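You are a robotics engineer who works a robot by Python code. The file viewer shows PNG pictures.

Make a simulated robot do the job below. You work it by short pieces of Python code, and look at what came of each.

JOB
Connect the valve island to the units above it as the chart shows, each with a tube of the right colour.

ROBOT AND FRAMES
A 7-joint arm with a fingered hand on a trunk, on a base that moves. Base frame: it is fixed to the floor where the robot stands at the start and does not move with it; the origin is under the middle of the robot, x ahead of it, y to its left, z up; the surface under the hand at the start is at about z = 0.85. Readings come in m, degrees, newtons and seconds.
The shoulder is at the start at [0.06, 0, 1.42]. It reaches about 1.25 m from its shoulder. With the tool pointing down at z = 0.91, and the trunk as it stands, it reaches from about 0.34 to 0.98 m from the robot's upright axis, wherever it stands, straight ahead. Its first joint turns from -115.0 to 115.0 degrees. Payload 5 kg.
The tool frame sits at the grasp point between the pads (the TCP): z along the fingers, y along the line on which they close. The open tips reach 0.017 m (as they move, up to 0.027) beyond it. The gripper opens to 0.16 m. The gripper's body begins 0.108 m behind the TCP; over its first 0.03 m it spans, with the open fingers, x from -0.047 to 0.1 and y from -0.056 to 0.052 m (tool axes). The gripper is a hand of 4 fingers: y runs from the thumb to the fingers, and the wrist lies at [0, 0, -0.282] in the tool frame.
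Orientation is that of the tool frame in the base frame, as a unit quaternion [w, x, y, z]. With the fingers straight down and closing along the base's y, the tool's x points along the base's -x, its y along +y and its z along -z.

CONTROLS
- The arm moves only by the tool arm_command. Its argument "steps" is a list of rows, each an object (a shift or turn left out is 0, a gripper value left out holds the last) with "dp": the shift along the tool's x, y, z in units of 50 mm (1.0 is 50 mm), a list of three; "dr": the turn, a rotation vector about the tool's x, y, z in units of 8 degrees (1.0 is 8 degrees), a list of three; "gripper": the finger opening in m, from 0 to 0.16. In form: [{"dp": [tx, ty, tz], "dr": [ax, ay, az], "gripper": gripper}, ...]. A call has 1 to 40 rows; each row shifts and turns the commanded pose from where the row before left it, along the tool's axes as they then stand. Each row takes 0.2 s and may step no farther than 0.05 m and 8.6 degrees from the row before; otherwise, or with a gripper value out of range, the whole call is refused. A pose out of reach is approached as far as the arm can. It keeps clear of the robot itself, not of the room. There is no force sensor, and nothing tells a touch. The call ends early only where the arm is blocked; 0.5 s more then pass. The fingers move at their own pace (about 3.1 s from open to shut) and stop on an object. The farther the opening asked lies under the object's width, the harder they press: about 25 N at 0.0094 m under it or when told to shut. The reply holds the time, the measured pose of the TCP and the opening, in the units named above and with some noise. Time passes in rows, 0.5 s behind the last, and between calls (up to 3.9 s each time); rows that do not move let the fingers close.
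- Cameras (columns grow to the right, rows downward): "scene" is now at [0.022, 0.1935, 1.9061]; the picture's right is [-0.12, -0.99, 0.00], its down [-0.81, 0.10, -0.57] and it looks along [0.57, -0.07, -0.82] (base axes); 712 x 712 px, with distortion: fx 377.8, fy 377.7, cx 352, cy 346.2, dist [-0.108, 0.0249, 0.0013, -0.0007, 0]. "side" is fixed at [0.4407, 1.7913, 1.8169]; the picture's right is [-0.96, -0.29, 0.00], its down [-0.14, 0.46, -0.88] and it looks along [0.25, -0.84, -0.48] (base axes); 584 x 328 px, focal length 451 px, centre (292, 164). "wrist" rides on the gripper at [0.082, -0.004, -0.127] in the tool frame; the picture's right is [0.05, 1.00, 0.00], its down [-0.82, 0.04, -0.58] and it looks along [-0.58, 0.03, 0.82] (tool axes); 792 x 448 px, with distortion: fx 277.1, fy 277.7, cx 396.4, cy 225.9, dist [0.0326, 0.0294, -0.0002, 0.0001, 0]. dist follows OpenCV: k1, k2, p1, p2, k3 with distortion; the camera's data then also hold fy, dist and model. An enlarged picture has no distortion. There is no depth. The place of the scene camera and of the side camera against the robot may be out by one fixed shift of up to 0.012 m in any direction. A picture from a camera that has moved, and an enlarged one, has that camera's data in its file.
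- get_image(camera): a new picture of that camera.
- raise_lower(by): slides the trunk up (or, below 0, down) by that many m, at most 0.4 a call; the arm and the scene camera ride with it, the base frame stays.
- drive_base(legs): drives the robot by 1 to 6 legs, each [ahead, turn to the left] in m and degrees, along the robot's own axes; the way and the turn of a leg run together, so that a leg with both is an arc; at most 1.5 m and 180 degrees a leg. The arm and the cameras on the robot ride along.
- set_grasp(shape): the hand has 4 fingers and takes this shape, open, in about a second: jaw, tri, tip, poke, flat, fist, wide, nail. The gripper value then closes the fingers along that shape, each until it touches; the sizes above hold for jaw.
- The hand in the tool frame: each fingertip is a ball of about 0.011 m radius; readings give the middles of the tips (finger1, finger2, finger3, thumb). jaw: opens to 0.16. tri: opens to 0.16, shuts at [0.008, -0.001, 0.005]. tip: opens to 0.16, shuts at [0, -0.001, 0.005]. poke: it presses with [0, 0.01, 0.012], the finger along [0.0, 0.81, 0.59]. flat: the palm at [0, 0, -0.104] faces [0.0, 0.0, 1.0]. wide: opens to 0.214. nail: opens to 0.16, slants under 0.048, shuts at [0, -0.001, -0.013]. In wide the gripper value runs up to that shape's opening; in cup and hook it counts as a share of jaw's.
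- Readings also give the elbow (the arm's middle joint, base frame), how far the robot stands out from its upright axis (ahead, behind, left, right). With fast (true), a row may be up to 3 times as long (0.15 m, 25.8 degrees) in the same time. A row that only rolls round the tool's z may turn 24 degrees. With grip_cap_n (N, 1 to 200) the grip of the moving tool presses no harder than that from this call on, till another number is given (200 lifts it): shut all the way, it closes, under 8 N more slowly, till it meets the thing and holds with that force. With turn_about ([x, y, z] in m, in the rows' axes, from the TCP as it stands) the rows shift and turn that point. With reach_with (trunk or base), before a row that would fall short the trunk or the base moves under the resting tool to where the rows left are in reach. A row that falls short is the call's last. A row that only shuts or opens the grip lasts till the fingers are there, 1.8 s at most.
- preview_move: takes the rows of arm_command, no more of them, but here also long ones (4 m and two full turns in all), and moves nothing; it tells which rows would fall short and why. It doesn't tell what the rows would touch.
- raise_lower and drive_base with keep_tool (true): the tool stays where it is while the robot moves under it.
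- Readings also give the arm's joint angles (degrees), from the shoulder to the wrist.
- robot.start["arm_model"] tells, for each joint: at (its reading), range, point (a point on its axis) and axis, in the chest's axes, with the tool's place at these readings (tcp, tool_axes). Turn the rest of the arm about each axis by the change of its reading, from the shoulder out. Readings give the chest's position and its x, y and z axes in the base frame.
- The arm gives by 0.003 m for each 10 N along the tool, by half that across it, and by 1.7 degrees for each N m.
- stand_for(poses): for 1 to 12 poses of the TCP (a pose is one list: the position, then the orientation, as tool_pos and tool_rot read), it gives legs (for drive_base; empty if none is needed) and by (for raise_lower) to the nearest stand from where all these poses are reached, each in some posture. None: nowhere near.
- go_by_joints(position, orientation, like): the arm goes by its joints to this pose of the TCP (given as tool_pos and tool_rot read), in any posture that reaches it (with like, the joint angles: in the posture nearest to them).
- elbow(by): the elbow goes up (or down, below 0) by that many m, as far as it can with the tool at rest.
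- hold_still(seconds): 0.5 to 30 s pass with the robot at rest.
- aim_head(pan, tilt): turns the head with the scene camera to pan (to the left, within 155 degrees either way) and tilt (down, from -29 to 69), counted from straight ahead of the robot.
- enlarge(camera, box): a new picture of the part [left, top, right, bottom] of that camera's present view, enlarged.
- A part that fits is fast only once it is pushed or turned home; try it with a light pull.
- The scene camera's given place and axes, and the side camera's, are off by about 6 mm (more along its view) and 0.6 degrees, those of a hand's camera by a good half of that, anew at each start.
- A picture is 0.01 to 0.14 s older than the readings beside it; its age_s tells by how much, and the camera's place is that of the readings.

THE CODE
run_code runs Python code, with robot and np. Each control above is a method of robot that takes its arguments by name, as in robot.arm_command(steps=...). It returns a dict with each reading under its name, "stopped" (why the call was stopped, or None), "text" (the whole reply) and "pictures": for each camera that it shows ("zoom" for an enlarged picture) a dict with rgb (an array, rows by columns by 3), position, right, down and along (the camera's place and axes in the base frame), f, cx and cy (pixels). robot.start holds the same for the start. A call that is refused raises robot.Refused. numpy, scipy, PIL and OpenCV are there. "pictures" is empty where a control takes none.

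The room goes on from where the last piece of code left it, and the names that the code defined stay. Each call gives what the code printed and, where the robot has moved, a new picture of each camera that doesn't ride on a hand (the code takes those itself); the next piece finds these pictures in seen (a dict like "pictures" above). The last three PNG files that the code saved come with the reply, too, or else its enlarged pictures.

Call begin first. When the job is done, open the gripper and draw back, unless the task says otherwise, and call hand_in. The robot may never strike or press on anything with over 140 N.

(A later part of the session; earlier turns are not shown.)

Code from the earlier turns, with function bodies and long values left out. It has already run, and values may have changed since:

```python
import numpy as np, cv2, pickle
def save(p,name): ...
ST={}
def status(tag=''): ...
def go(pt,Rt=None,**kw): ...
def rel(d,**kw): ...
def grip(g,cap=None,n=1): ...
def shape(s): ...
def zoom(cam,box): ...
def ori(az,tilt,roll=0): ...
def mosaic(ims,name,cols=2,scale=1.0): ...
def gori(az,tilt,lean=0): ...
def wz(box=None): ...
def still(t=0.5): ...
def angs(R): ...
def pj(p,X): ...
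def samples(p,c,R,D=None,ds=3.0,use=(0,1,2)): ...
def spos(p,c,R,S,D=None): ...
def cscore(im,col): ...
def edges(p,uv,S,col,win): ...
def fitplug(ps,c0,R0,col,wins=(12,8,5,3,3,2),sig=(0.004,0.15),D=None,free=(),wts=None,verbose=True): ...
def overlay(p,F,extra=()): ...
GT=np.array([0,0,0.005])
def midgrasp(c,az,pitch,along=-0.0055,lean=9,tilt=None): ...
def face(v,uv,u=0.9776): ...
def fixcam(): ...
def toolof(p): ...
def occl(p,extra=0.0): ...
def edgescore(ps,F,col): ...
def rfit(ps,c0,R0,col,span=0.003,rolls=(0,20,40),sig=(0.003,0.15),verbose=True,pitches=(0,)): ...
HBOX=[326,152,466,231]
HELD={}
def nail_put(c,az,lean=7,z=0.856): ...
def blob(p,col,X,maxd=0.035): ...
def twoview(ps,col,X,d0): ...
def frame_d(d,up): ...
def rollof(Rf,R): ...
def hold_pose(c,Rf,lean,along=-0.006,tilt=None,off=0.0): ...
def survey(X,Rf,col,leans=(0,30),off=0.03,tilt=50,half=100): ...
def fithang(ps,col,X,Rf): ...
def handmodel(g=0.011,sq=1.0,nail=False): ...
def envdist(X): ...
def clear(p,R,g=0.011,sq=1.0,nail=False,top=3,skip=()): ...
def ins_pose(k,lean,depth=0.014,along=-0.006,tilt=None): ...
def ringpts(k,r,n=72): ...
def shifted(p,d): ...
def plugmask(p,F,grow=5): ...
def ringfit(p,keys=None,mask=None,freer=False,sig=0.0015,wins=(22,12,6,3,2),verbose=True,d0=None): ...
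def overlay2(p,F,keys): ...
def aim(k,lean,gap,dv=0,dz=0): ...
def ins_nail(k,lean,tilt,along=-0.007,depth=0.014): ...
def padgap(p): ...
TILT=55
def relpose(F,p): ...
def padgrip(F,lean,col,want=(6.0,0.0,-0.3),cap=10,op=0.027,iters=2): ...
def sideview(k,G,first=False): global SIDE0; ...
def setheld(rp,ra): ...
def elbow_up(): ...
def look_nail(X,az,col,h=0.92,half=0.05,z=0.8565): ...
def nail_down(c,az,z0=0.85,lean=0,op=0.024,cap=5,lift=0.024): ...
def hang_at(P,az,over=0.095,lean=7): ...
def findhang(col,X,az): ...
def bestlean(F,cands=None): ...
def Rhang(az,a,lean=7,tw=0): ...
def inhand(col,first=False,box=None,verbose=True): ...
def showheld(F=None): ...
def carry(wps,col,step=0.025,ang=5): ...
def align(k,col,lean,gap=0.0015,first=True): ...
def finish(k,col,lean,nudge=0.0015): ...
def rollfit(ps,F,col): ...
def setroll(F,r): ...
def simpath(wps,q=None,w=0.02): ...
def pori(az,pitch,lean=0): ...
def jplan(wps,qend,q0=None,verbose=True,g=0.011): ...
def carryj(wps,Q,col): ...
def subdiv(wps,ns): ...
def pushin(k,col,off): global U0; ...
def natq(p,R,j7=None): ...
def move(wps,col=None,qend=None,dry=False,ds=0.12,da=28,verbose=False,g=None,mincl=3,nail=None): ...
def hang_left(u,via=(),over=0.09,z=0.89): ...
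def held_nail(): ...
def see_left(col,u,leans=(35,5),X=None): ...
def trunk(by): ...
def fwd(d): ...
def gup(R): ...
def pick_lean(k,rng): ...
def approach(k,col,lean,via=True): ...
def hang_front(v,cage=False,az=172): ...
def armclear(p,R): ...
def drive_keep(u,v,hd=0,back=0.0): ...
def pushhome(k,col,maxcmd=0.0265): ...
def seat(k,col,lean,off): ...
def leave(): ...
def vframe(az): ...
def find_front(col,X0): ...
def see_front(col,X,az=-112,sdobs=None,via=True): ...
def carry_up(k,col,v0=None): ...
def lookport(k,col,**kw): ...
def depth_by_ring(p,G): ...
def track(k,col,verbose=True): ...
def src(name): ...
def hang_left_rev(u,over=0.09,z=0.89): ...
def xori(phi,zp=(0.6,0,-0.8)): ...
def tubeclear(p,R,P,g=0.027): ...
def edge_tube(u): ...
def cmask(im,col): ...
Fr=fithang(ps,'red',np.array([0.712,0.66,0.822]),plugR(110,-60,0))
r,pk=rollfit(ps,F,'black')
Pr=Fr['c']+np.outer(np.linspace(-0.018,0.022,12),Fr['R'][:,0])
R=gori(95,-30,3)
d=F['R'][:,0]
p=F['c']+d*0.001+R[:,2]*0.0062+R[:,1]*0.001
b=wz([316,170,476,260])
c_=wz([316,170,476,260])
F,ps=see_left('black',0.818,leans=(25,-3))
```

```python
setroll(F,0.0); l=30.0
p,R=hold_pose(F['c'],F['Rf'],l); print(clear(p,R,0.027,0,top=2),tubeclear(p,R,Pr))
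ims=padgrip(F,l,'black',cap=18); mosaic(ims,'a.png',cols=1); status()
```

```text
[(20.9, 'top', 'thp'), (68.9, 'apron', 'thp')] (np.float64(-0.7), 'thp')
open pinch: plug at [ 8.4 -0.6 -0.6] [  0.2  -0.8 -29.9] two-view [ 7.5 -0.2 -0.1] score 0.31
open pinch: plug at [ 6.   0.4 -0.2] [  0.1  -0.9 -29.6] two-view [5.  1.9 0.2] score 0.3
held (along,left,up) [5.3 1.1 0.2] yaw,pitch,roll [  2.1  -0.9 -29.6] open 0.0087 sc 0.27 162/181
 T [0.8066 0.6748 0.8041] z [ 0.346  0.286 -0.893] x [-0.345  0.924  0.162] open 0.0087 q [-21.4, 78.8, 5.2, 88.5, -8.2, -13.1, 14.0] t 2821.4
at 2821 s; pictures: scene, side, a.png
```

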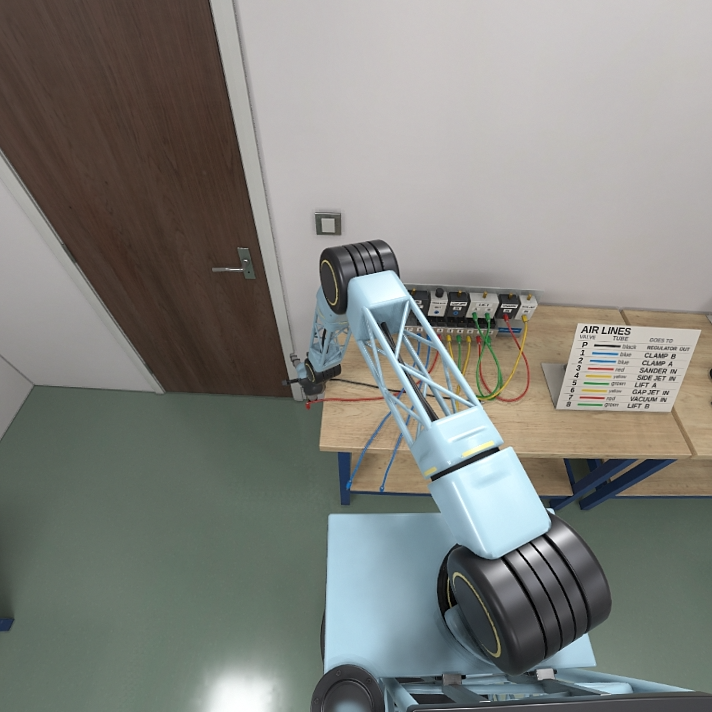

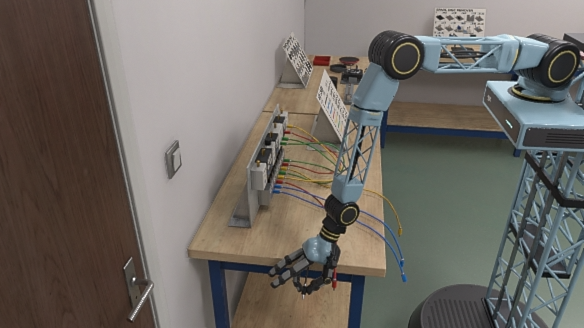

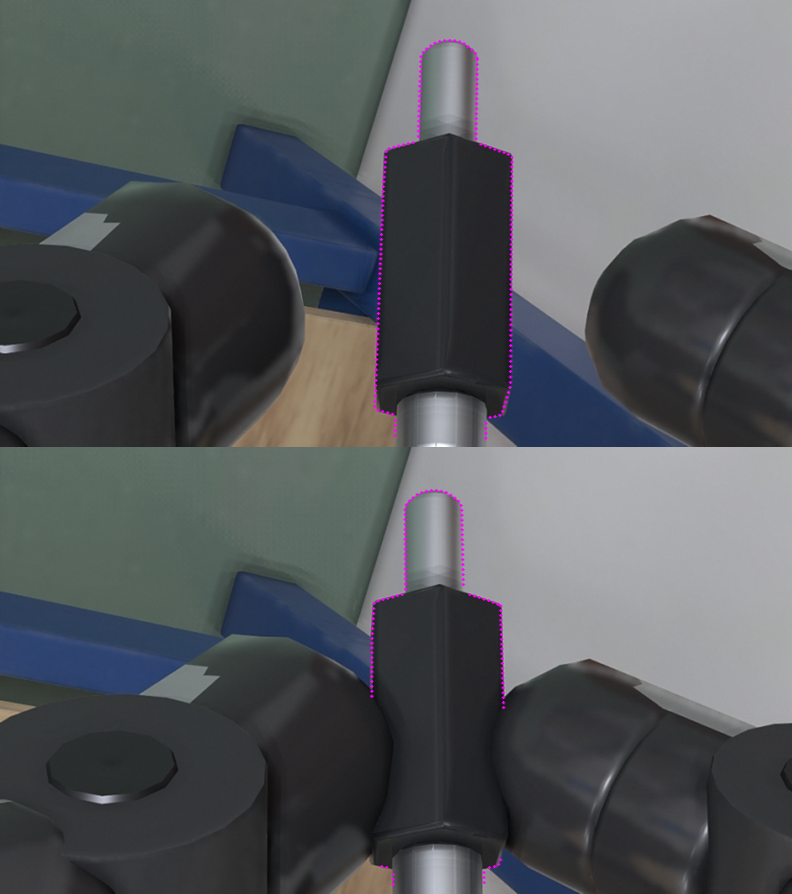

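```python
rel([0,0.02,0.07],step=0.015); a,Fh=inhand('black')
ims=move([([0.82,0.84,0.92],pori(85,-10,30))],'black',ds=0.05); s1=zoom('side',[250,150,450,320])
ims+=move([([0.83,0.97,0.95],pori(80,0,35))],'black',ds=0.05); mosaic(ims,'a.png',scale=0.6); mosaic([s1,zoom('side',[250,150,450,320])],'b.png')
```

```text
held (along,left,up) [5.3 1.1 0.1] yaw,pitch,roll [  1.8   0.9 -28.6] open 0.0087 sc 0.31 181/194
move: 4 legs, end q [-28.  75.   1.  86. -44. -36.  66.] least clearance (65.9, 'top', 'thp') dev 0.002
held (along,left,up) [5.1 1.  0.3] yaw,pitch,roll [  2.5   2.8 -29.6] open 0.0088 sc 0.27 188/193
move: 3 legs, end q [-39.  80.  -3.  76. -25. -41.  64.] least clearance (99,) dev 0.001
held (along,left,up) [ 5.3  0.4 -0.1] yaw,pitch,roll [ 4.   4.4 29.4] open 0.0084 sc 0.24 166/187
at 2837 s; pictures: scene, side, a.png, b.png
```

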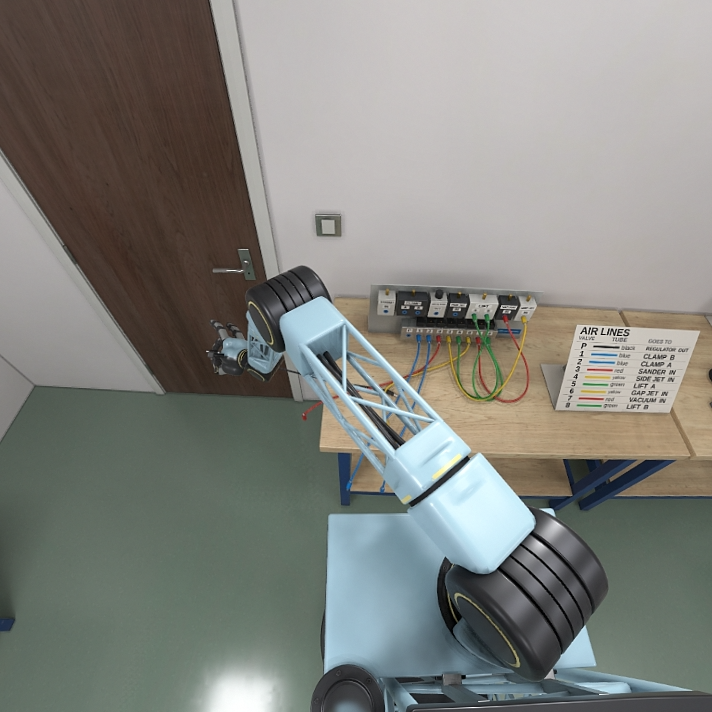

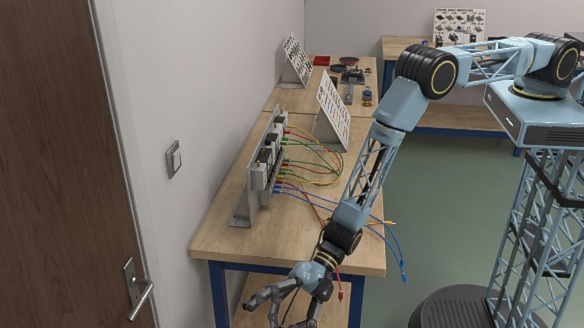

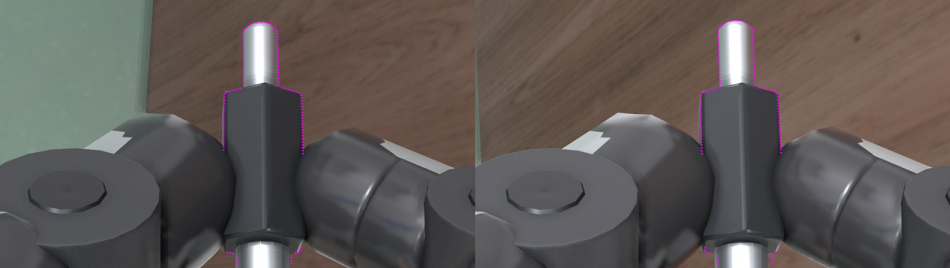

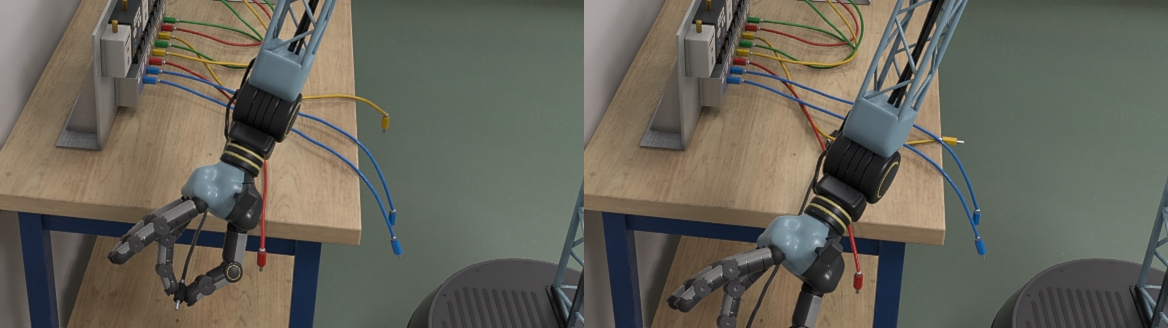

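```python
save(zoom('scene',[300,320,480,500]),'a.png'); save(zoom('side',[290,185,400,260]),'b.png')
```

```text
at 2841 s; pictures: a.png, b.png
```

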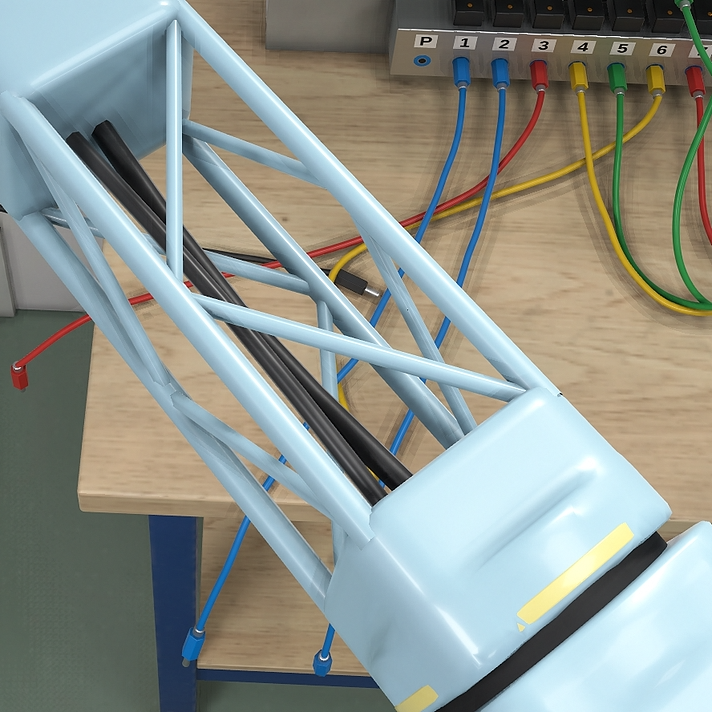

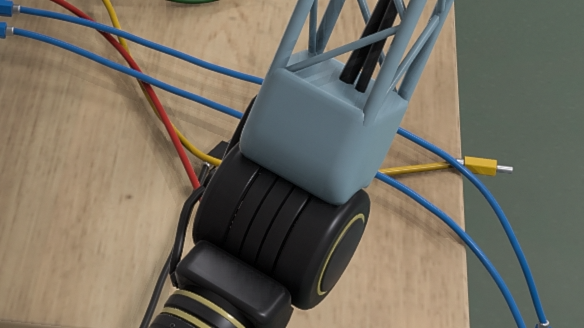

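```python
wps=[([0.82,0.88,1.06],pori(78,15,35)),([0.79,0.70,1.25],pori(70,30,35)),([0.77,0.55,1.38],pori(65,38,35))]
move(wps,'black',dry=True,verbose=True)
print(natq(np.array([0.76,0.50,1.55]),pori(60,40,35)).round(0))
```

```text
[0.825 0.925 1.005] [-34.  75.   1.  86. -26. -52.  60.] err 0.0000 dev 0.001 0 deg (99,)
[0.82 0.88 1.06] [-30.  71.   1.  94. -27. -63.  61.] err 0.0000 dev 0.001 0 deg (99,)
[0.81  0.82  1.123] [-27.  65.   1. 105. -27. -72.  60.] err 0.0000 dev 0.001 0 deg (99,)
[0.8   0.76  1.187] [-23.  60.   1. 114. -28. -79.  61.] err 0.0000 dev 0.001 0 deg (99,)
[0.79 0.7  1.25] [-18.  54.   1. 122. -29. -86.  62.] err 0.0000 dev 0.001 0 deg (99,)
[0.78  0.625 1.315] [-13.  47.  -0. 129. -33. -91.  64.] err 0.0000 dev 0.002 0 deg (99,)
[0.77 0.55 1.38] [ -7.  40.  -2. 135. -37. -95.  67.] err 0.0000 dev 0.002 0 deg (99,)
move: 7 legs, end q [ -7.  40.  -2. 135. -37. -95.  67.] least clearance (99,) dev 0.002
[-17.  18. -18. 140. -36. -84.  82.]
at 2841 s; pictures: none, as the robot has not moved
```

```python
ims=move(wps,'black'); mosaic(ims,'a.png',scale=0.6); save(zoom('side',[250,120,450,320]),'b.png')
```

```text
move: 7 legs, end q [ -7.  40.  -2. 135. -37. -95.  67.] least clearance (99,) dev 0.002
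held (along,left,up) [5.2 0.7 0.1] yaw,pitch,roll [  3.4   9.2 -24.5] open 0.0084 sc 0.24 166/183
held (along,left,up) [5.2 0.4 0.4] yaw,pitch,roll [ 3.9  8.5 28.1] open 0.0084 sc 0.19 154/168
held (along,left,up) [4.9 0.6 0.6] yaw,pitch,roll [  3.3  11.3 -25.5] open 0.0089 sc 0.30 188/198
at 2857 s; pictures: scene, side, a.png, b.png
```

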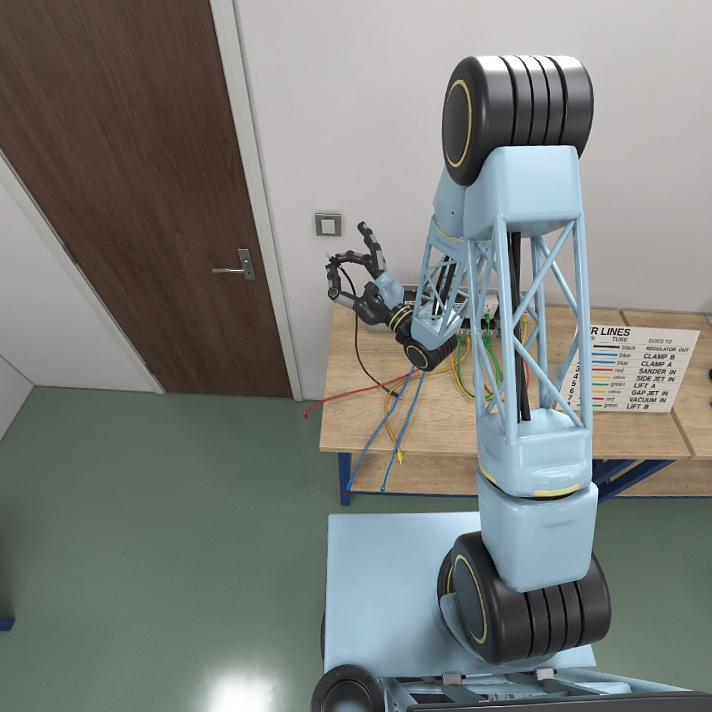

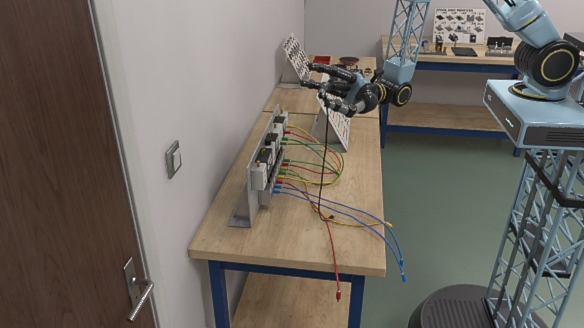

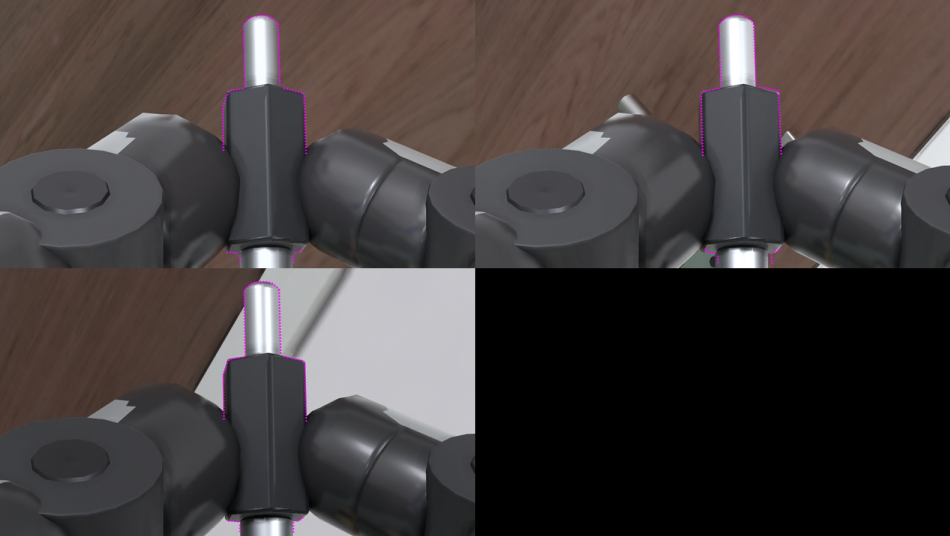

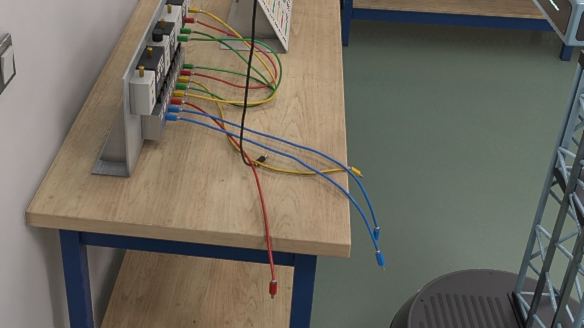

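```python
go([0.77,0.54,1.39],pori(65,46,35),step=0.03); trunk(0.17); a,Fh=inhand('black'); mosaic([overlay(a,Fh)],'a.png',cols=1,scale=0.6); save(zoom('side',[250,120,450,320]),'b.png'); status()
```

```text
held (along,left,up) [ 6.6  0.7 -2.4] yaw,pitch,roll [  2.8  16.4 -22.9] open 0.0088 sc 0.27 160/172
 T [0.7709 0.5402 1.5601] z [0.682 0.684 0.259] x [-0.458  0.123  0.88 ] open 0.0088 q [-4.7, 43.6, -0.2, 133.8, -37.4, -103.1, 67.4] t 2863.0
at 2866 s; pictures: scene, side, a.png, b.png
```

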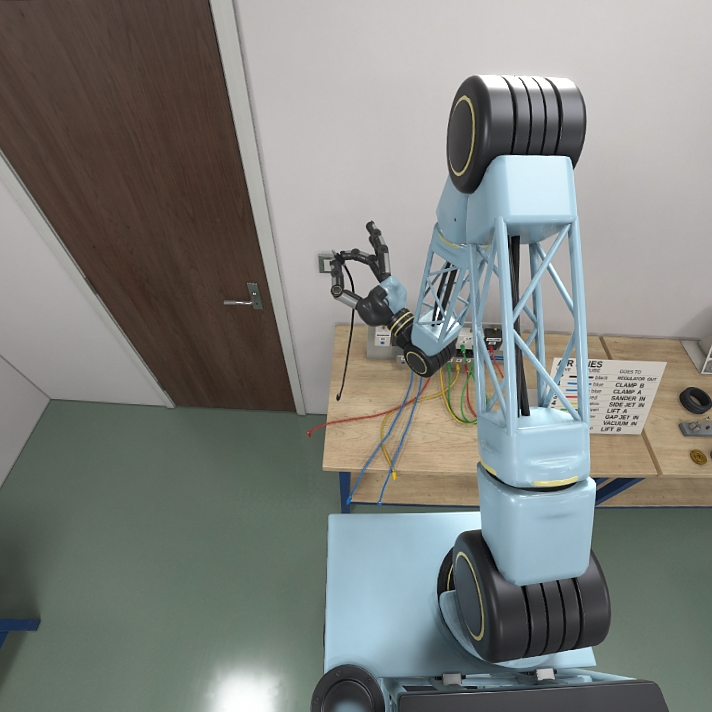

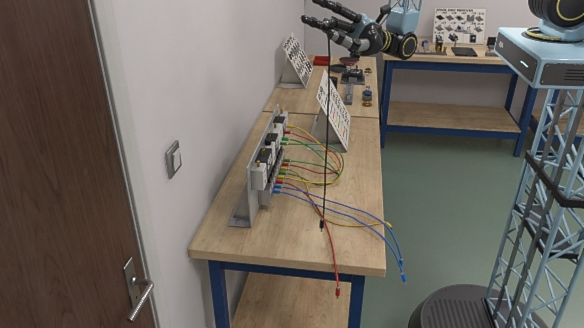

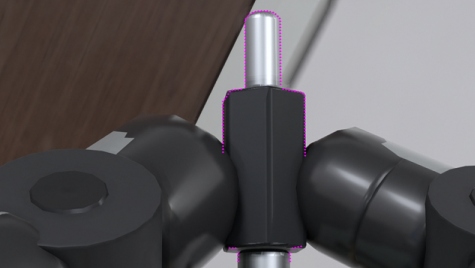

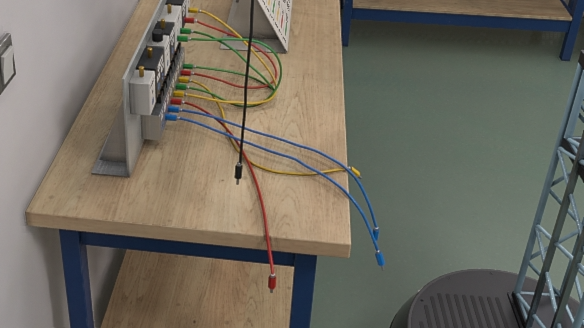

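```python
go([0.86,0.70,1.55],pori(65,46,35),step=0.04); trunk(-0.15)
wps=[([0.86,0.69,1.22],pori(55,35,40)),([0.82,0.52,1.05],pori(25,10,50)),([0.82,0.40,0.96],pori(0,-8,50))]
ims=move(wps,None,ds=0.15,da=35); a,Fh=inhand('black'); mosaic([overlay(a,Fh)],'a.png',cols=1,scale=0.6); save(zoom('side',[250,120,450,320]),'b.png'); status()
```

```text
move: 6 legs, end q [-20.  75.   4. 108.  54. -66.  30.] least clearance (70.1, 'top', 'thp') dev 0.005
held (along,left,up) [4.8 0.6 0.9] yaw,pitch,roll [  0.5  23.5 -29.8] open 0.0089 sc 0.23 152/175
 T [0.8212 0.4002 0.9594] z [ 0.761 -0.44  -0.478] x [0.641 0.626 0.444] open 0.0089 q [-19.7, 74.3, 4.2, 107.9, 53.9, -66.1, 29.5] t 2886.2
at 2889 s; pictures: scene, side, a.png, b.png
```

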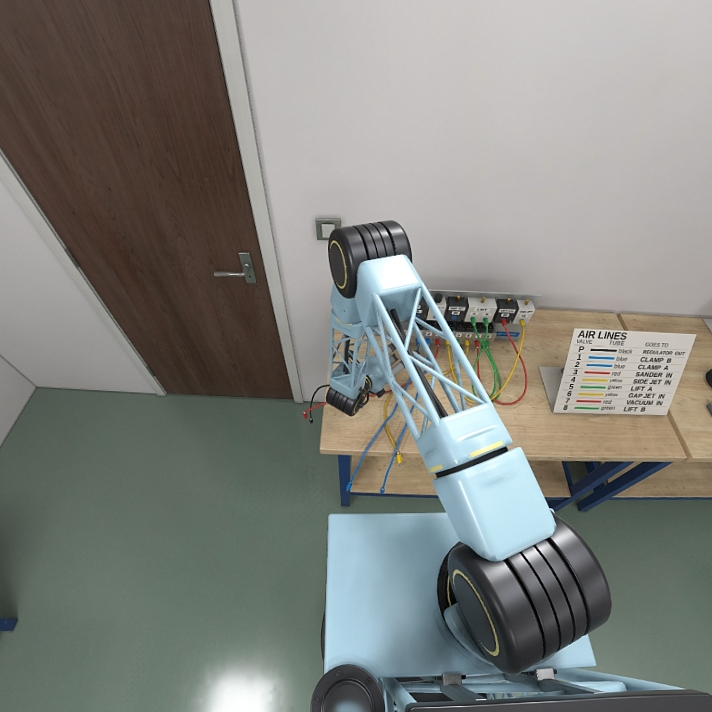

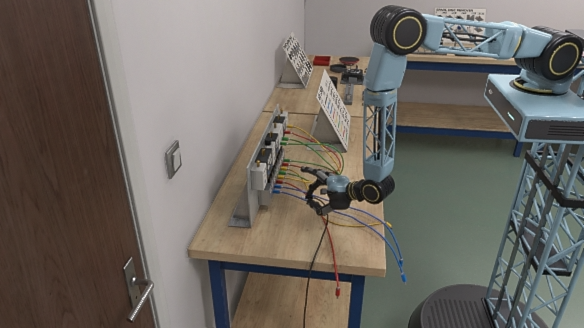

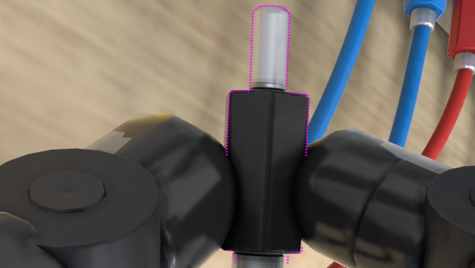

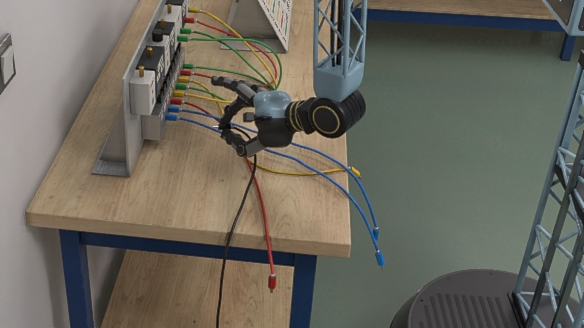

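```python
ims=move([([0.84,0.37,0.945],pori(-12,3,62))],'black')
for i in range(3):
    still(1.5); a,Fh=inhand('black'); ims.append(overlay(a,Fh))
mosaic(ims,'a.png',scale=0.6); save(zoom('side',[250,120,450,320]),'b.png')
```

```text
move: 1 legs, end q [-16.  85.  11.  93.  63. -86.  19.] least clearance (36.7, 'top', 'thp') dev 0.009
held (along,left,up) [4.9 1.  0.7] yaw,pitch,roll [ -0.1  22.5 -24.5] open 0.0088 sc 0.30 196/217
held (along,left,up) [4.9 1.  0.6] yaw,pitch,roll [ -0.1  22.5 -24.4] open 0.0088 sc 0.32 206/215
held (along,left,up) [4.9 0.7 0.8] yaw,pitch,roll [ 0.7 21.8 29.9] open 0.0088 sc 0.26 176/216
held (along,left,up) [4.9 1.  0.6] yaw,pitch,roll [ -0.1  22.4 -24.4] open 0.0088 sc 0.32 206/215
at 2899 s; pictures: scene, side, a.png, b.png
```

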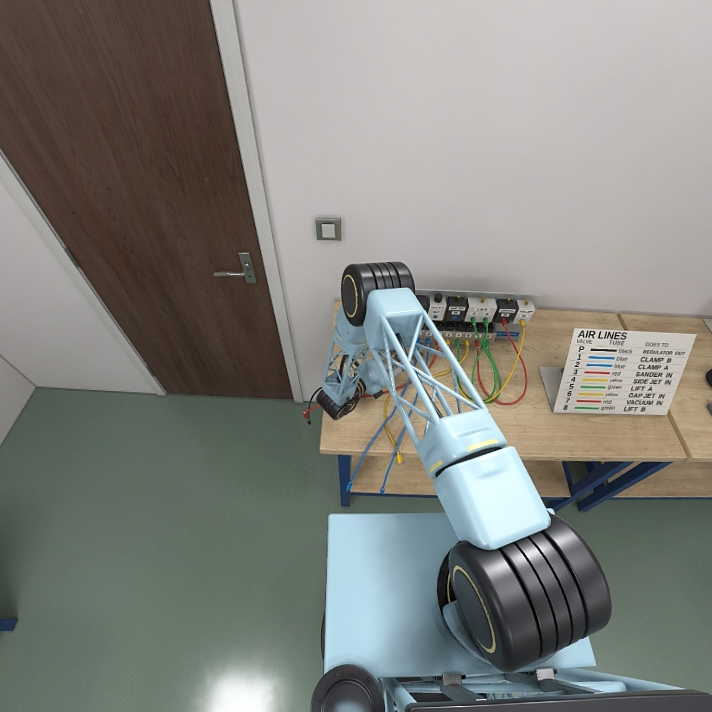

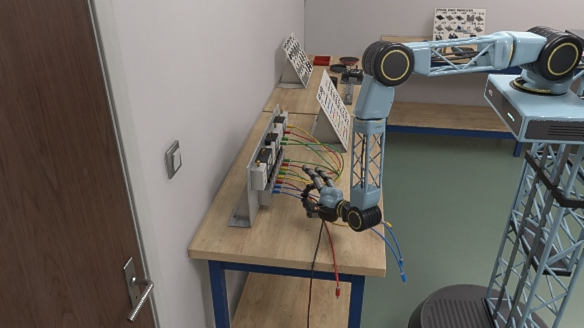

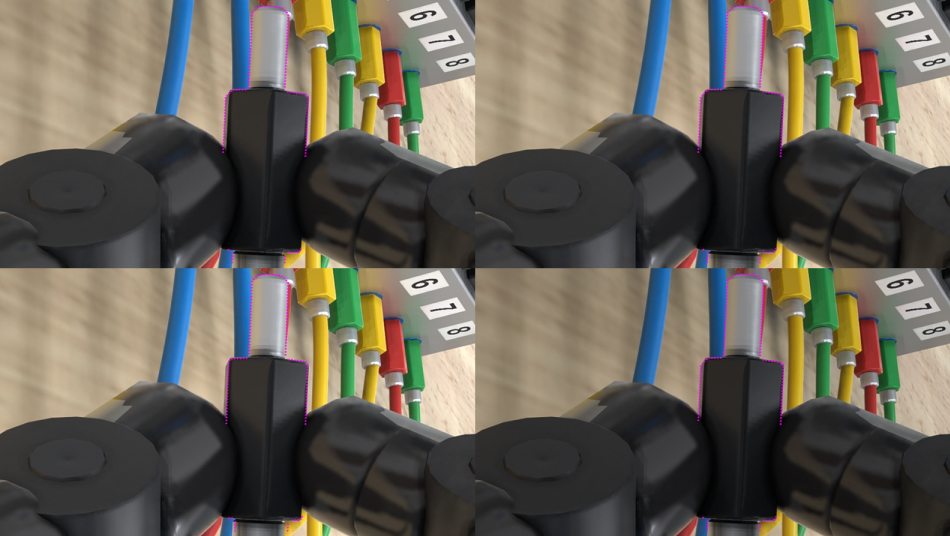

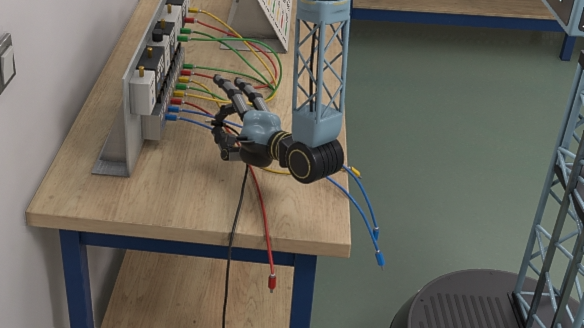

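```python
for l_ in (36,42,46,50,55,60): print(l_,clear(*aim('P',l_,-0.014),top=6),natq(*aim('P',l_,0)).round(0))
```

```text
36 [(-4.2, 'sol', 'f1'), (-1.0, 'units', 'cam'), (2.2, 'plug1', 'f2n'), (4.6, 'island', 'thn'), (19.1, 'top', 'thn'), (28.3, 'plate', 'f1')] [ -5.  79.  10.  85.  68. -47.  11.]
42 [(-1.0, 'units', 'cam'), (2.4, 'sol', 'f1'), (3.6, 'plug1', 'f2n'), (4.6, 'island', 'thn'), (18.1, 'top', 'thn'), (28.2, 'plate', 'f1')] [ -5.  81.  11.  83.  70. -54.   6.]
46 [(-1.1, 'units', 'cam'), (4.6, 'island', 'thn'), (4.7, 'plug1', 'f2n'), (6.3, 'sol', 'f1'), (15.3, 'top', 'thp'), (28.2, 'plate', 'f1')] [ -6.  83.  12.  81.  70. -58.   3.]
50 [(-0.7, 'units', 'cam'), (4.6, 'island', 'thn'), (6.0, 'plug1', 'f2n'), (9.9, 'sol', 'f1'), (10.4, 'top', 'thp'), (28.2, 'plate', 'f1')] [ -6.  84.  13.  79.  71. -62.   0.]
55 [(0.4, 'units', 'f1p'), (4.3, 'top', 'thp'), (4.6, 'island', 'thn'), (7.9, 'plug1', 'f2n'), (13.7, 'sol', 'f1'), (28.2, 'plate', 'f1')] [ -7.  87.  14.  76.  71. -67.  -3.]
60 [(-2.4, 'units', 'f1'), (-1.7, 'top', 'thp'), (4.6, 'island', 'thn'), (9.8, 'plug1', 'f2n'), (16.1, 'sol', 'f1'), (28.2, 'plate', 'f1')] [ -8.  89.  14.  73.  71. -71.  -6.]
at 2899 s; pictures: none, as the robot has not moved
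```

```python
ims=[]
for cap in (11,8,6):
    grip(0.0,cap=cap); 
    for i in range(2):
        still(1.0); a,Fh=inhand('black'); ims.append(overlay(a,Fh))
    pt=angs(ori(0,TILT,0)@HELD['R'])[1]; print(cap,pt)
    if pt<12: break
grip(0.0,cap=18); a,Fh=inhand('black'); mosaic(ims[-3:]+[overlay(a,Fh)],'a.png',scale=0.6)
```

```text
held (along,left,up) [5.3 1.  0.4] yaw,pitch,roll [ -0.   21.5 -24.1] open 0.0078 sc 0.33 215/225
held (along,left,up) [5.5 1.  0.2] yaw,pitch,roll [ -0.   21.5 -23.8] open 0.0077 sc 0.33 212/223
11 21.54826056873004
held (along,left,up) [5.3 1.  0.6] yaw,pitch,roll [ -0.   20.5 -24.1] open 0.0079 sc 0.32 218/226
held (along,left,up) [5.3 1.  0.5] yaw,pitch,roll [  0.   20.6 -24. ] open 0.0079 sc 0.32 220/226
8 20.587397724503784
held (along,left,up) [5.4 0.9 0.3] yaw,pitch,roll [ -0.2  20.  -27.5] open 0.0081 sc 0.22 218/235
held (along,left,up) [5.4 1.  0.4] yaw,pitch,roll [ -0.5  19.6 -24.3] open 0.0081 sc 0.31 213/228
6 19.624440471954685
held (along,left,up) [5.4 0.4 0.2] yaw,pitch,roll [ 1.2 19.1 29.8] open 0.0074 sc 0.25 171/216
at 2908 s; pictures: scene, side, a.png
```

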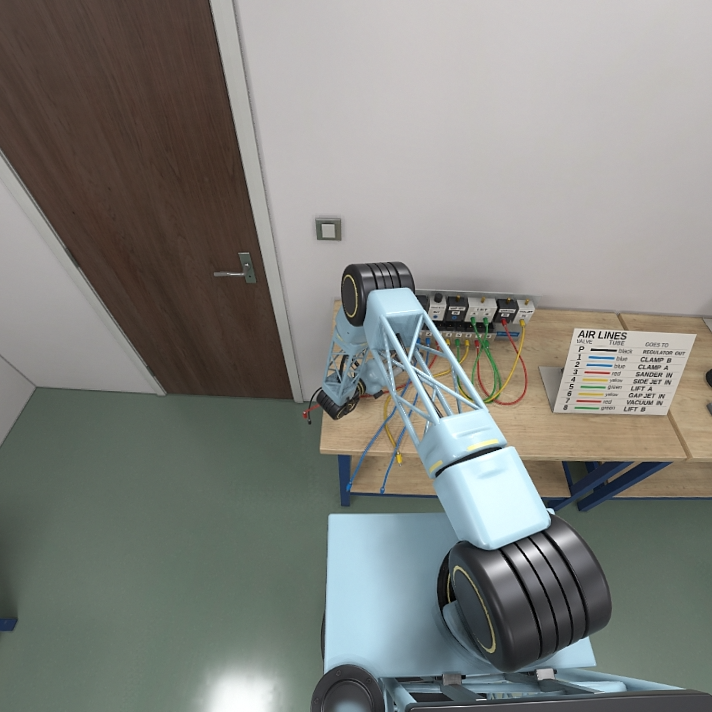

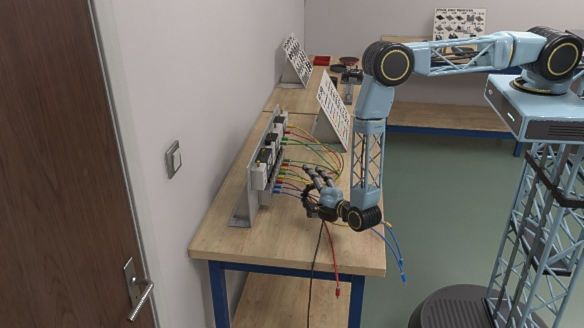

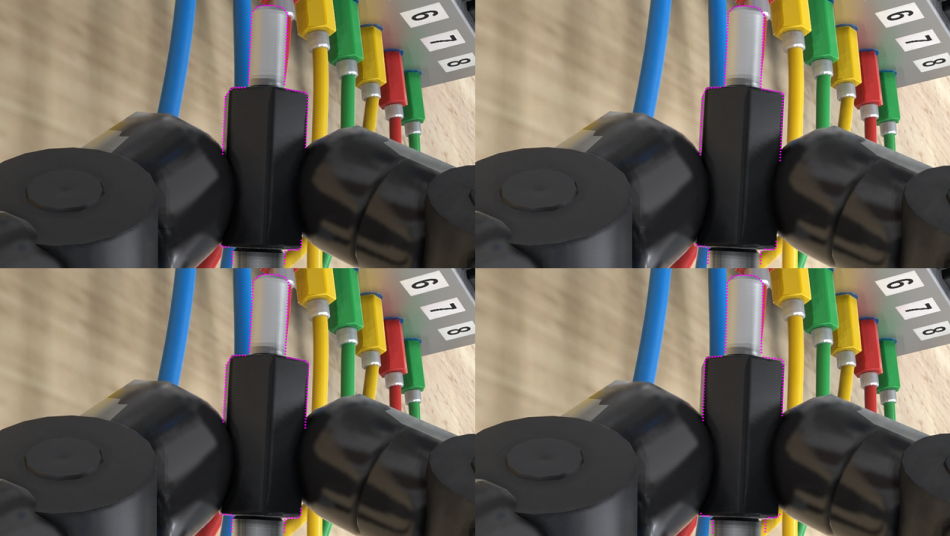

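```python
ims=move([([0.83,0.38,0.945],pori(28,5,62))],'black')
for cap in (11,8,8,6,6,6):
    grip(0.0,cap=cap); still(1.0); a,Fh=inhand('black'); ims.append(overlay(a,Fh))
    pt=angs(ori(0,TILT,0)@HELD['R'])[1]
    if pt<7: break
grip(0.0,cap=18); a,Fh=inhand('black'); mosaic(ims[-3:]+[overlay(a,Fh)],'a.png',scale=0.6)
```

```text
move: 3 legs, end q [ -9.  86.   2. 109.  15. -94.  28.] least clearance (36.2, 'top', 'thp') dev 0.007
held (along,left,up) [ 6.2  0.6 -1. ] yaw,pitch,roll [  1.8  17.  -29.4] open 0.0072 sc 0.21 176/217
held (along,left,up) [ 5.9  0.8 -1.1] yaw,pitch,roll [  1.5  12.2 -29.6] open 0.0065 sc 0.21 182/209
held (along,left,up) [ 8.1  0.9 -4.8] yaw,pitch,roll [  1.2  15.8 -27.5] open 0.0066 sc 0.20 156/198
held (along,left,up) [10.6  0.7 -9.4] yaw,pitch,roll [  1.2  22.8 -24.9] open 0.0066 sc 0.19 163/190
held (along,left,up) [10.3  0.9 -9. ] yaw,pitch,roll [  0.2  22.  -25.7] open 0.006 sc 0.19 158/185
held (along,left,up) [10.7  0.8 -9.9] yaw,pitch,roll [  0.7  22.8 -25.5] open 0.006 sc 0.19 155/180
held (along,left,up) [ 10.8   0.9 -10. ] yaw,pitch,roll [  1.   22.5 -25.6] open 0.006 sc 0.19 156/181
held (along,left,up) [10.2  0.7 -9.5] yaw,pitch,roll [  2.6  23.8 -27. ] open 0.0065 sc 0.16 127/167
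at 2941 s; pictures: scene, side, a.png
```

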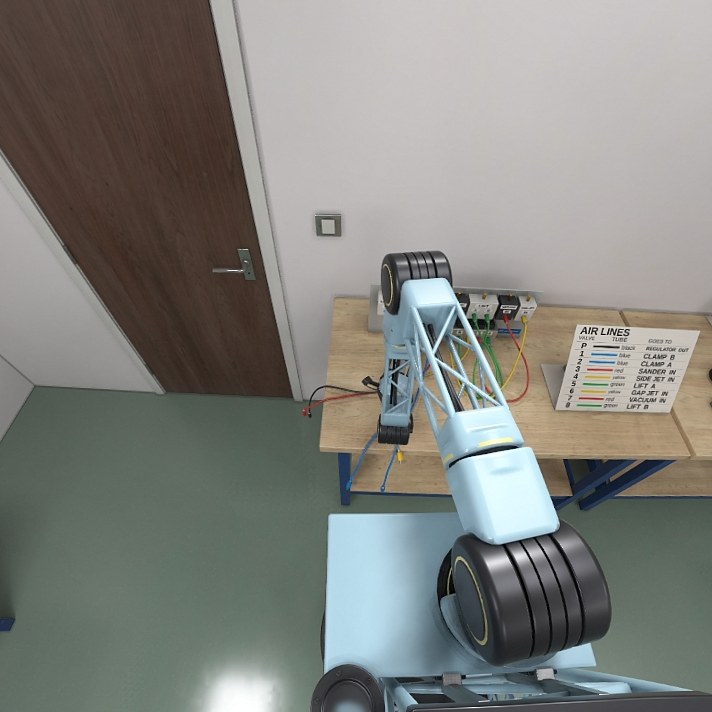

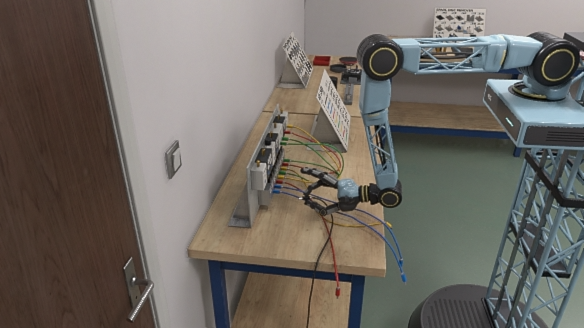

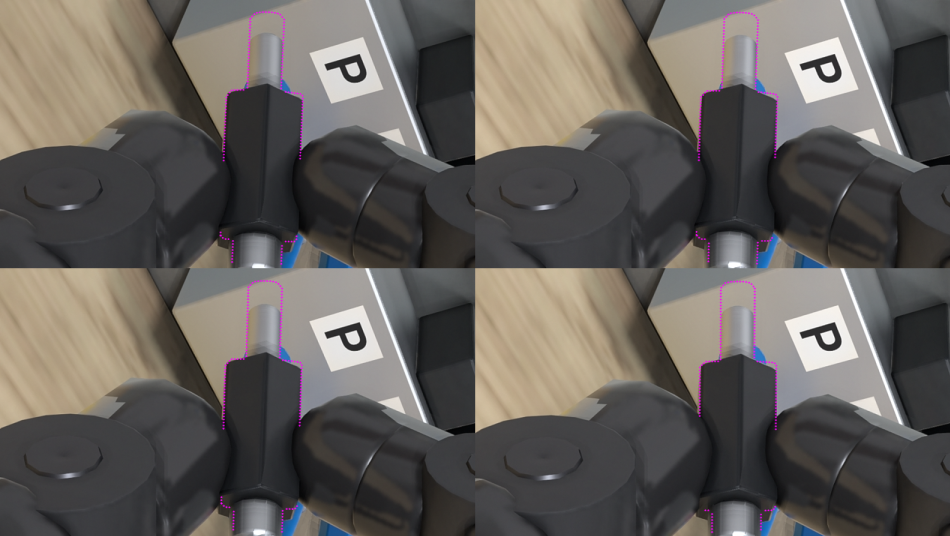

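```python
move([([0.83,0.39,0.96],pori(0,0,42))],None)
def refit(col):
    p=occl(wz(HBOX)); tp,tR=toolof(p); Rp=ori(0,TILT,0).T
    F=rfit([p],tp+tR@(GT+Rp@[0.0058,0.0008,-0.0003]),tR@Rp,col,verbose=False,sig=(0.003,0.2),rolls=(30,),pitches=(-15,-8,0,8))
    HELD['c']=tR.T@(F['c']-tp); HELD['R']=tR.T@F['R']; HELD['c0']=HELD['c'].copy(); return inhand(col)
a,Fh=refit('black'); mosaic([overlay(a,Fh),wz()],'a.png',cols=1); print(ST['r']['fingertips'])
```

```text
move: 2 legs, end q [-15.  74.   7. 110.  45. -73.  41.] least clearance (39.4, 'top', 'thp') dev 0.003
held (along,left,up) [ 6.3  1.3 -3. ] yaw,pitch,roll [  1.6 -10.6 -27.4] open 0.0066 sc 0.26 120/140
[[0.0297, 0.0954, 0.0046], [0.0007, 0.0134, 0.0055], [-0.0303, 0.0951, 0.0038], [0.0, -0.0167, 0.0044]]
at 2952 s; pictures: scene, side, a.png
```

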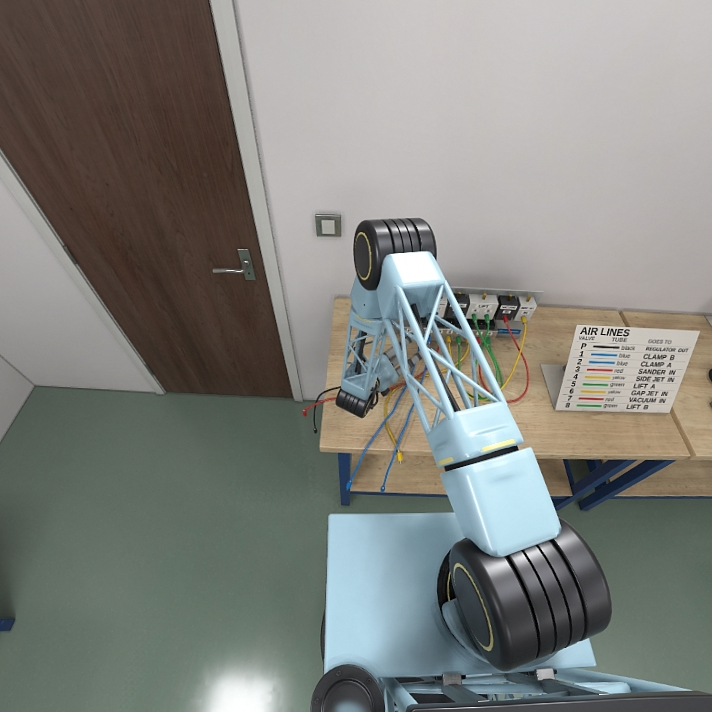

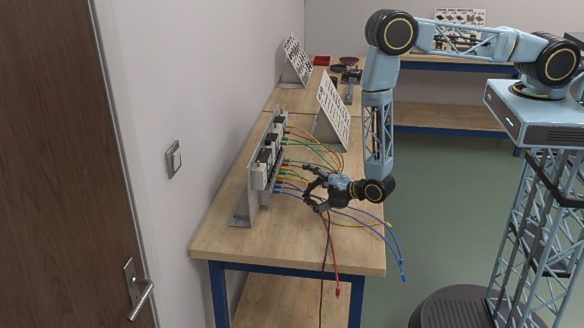

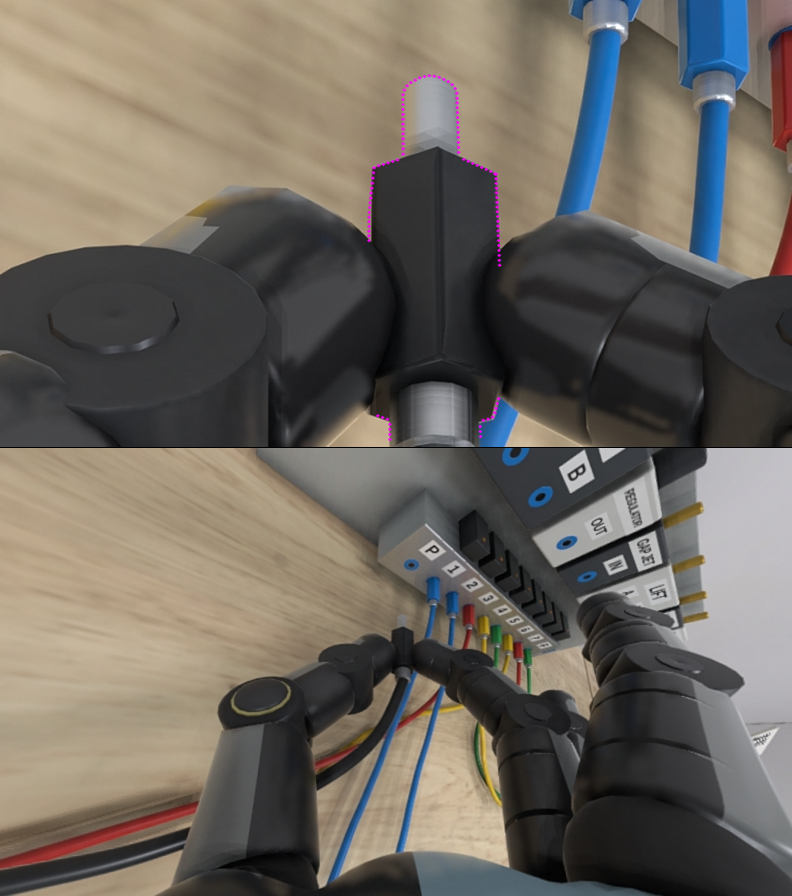

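```python
lean=pick_lean('P',range(30,48)); off=approach('P','black',lean,via=True); print(off)
```

```text
lean 36 [(2.3, 'island', 'thn'), (6.3, 'plug1', 'f2n'), (10.7, 'top', 'thp'), (10.8, 'sol', 'f1')]
move: 1 legs, end q [ -9.  80.   6. 105.  30. -78.  49.] least clearance (52.0, 'top', 'thp') dev 0.002
held (along,left,up) [ 6.1  1.3 -3.1] yaw,pitch,roll [  1.4 -14.6 -27.7] open 0.0066 sc 0.27 134/160
held (along,left,up) [ 6.   1.3 -2.9] yaw,pitch,roll [  1.3 -14.9 -28.3] open 0.0066 sc 0.28 121/143
spare [0.0297, 0.0954, 0.0046] [-0.0303, 0.0951, 0.0038] [(2.1, 'island', 'thn'), (6.5, 'plug1', 'f2n'), (7.6, 'top', 'thp'), (11.8, 'sol', 'f1')]
held (along,left,up) [ 6.2  1.3 -3.5] yaw,pitch,roll [  1.2 -14.1 -28. ] open 0.0066 sc 0.31 111/133
rings ['P', '1', '2', '4'] shift mm [0.35 0.28 0.67] n 108 inl 103 rms 0.41 
rings ['P', '1', '2'] shift mm [0.74 0.16 0.37] n 94 inl 94 rms 0.32 
tip - port (u,v,z) mm [-6.15 -1.37 -0.69] az,pitch [0.4 0.8] t 2964.6
held (along,left,up) [ 6.3  1.3 -3.7] yaw,pitch,roll [  1.1 -13.7 -27.8] open 0.0066 sc 0.32 112/134
rings ['P', '1', '4'] shift mm [-0.55 -0.23 -0.39] n 93 inl 92 rms 0.41 
rings ['P', '1'] shift mm [-0.01 -0.47 -0.63] n 82 inl 82 rms 0.29 
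tip - port (u,v,z) mm [-3.32  0.43 -0.05] az,pitch [0.5 1.2] t 2967.5
held (along,left,up) [ 6.4  1.3 -3.9] yaw,pitch,roll [  1.  -13.7 -27.7] open 0.0066 sc 0.31 115/135
rings ['P', '1'] shift mm [-0.3  -0.43 -0.74] n 82 inl 82 rms 0.3 
rings ['P', '1'] shift mm [-0.15 -0.39 -0.79] n 81 inl 81 rms 0.29 
tip - port (u,v,z) mm [-1.75  0.18 -0.6 ] az,pitch [0.5 1.2] t 2970.2
held (along,left,up) [ 6.4  1.3 -3.9] yaw,pitch,roll [  1.  -13.8 -27.8] open 0.0066 sc 0.32 115/137
rings ['P', '1'] shift mm [-0.23 -0.27  0.16] n 80 inl 80 rms 0.3 
rings ['P', '1'] shift mm [-0.1  -0.2   0.15] n 83 inl 83 rms 0.34 
tip - port (u,v,z) mm [-0.6  -0.44 -0.06] az,pitch [0.5 1.2] t 2973.2
 T [0.9405 0.3199 0.899 ] z [ 0.939 -0.219 -0.264] x [0.342 0.544 0.766] open 0.0066 q [-5.2, 86.5, 1.7, 94.0, 21.6, -75.6, 51.2] t 2973.2
rings ['P', '1'] shift mm [-3.5  -8.7  -6.58] n 81 inl 64 rms 0.44 
[-0.0006 -0.0004 -0.0001]
at 2975 s; pictures: scene, side, a.png
```

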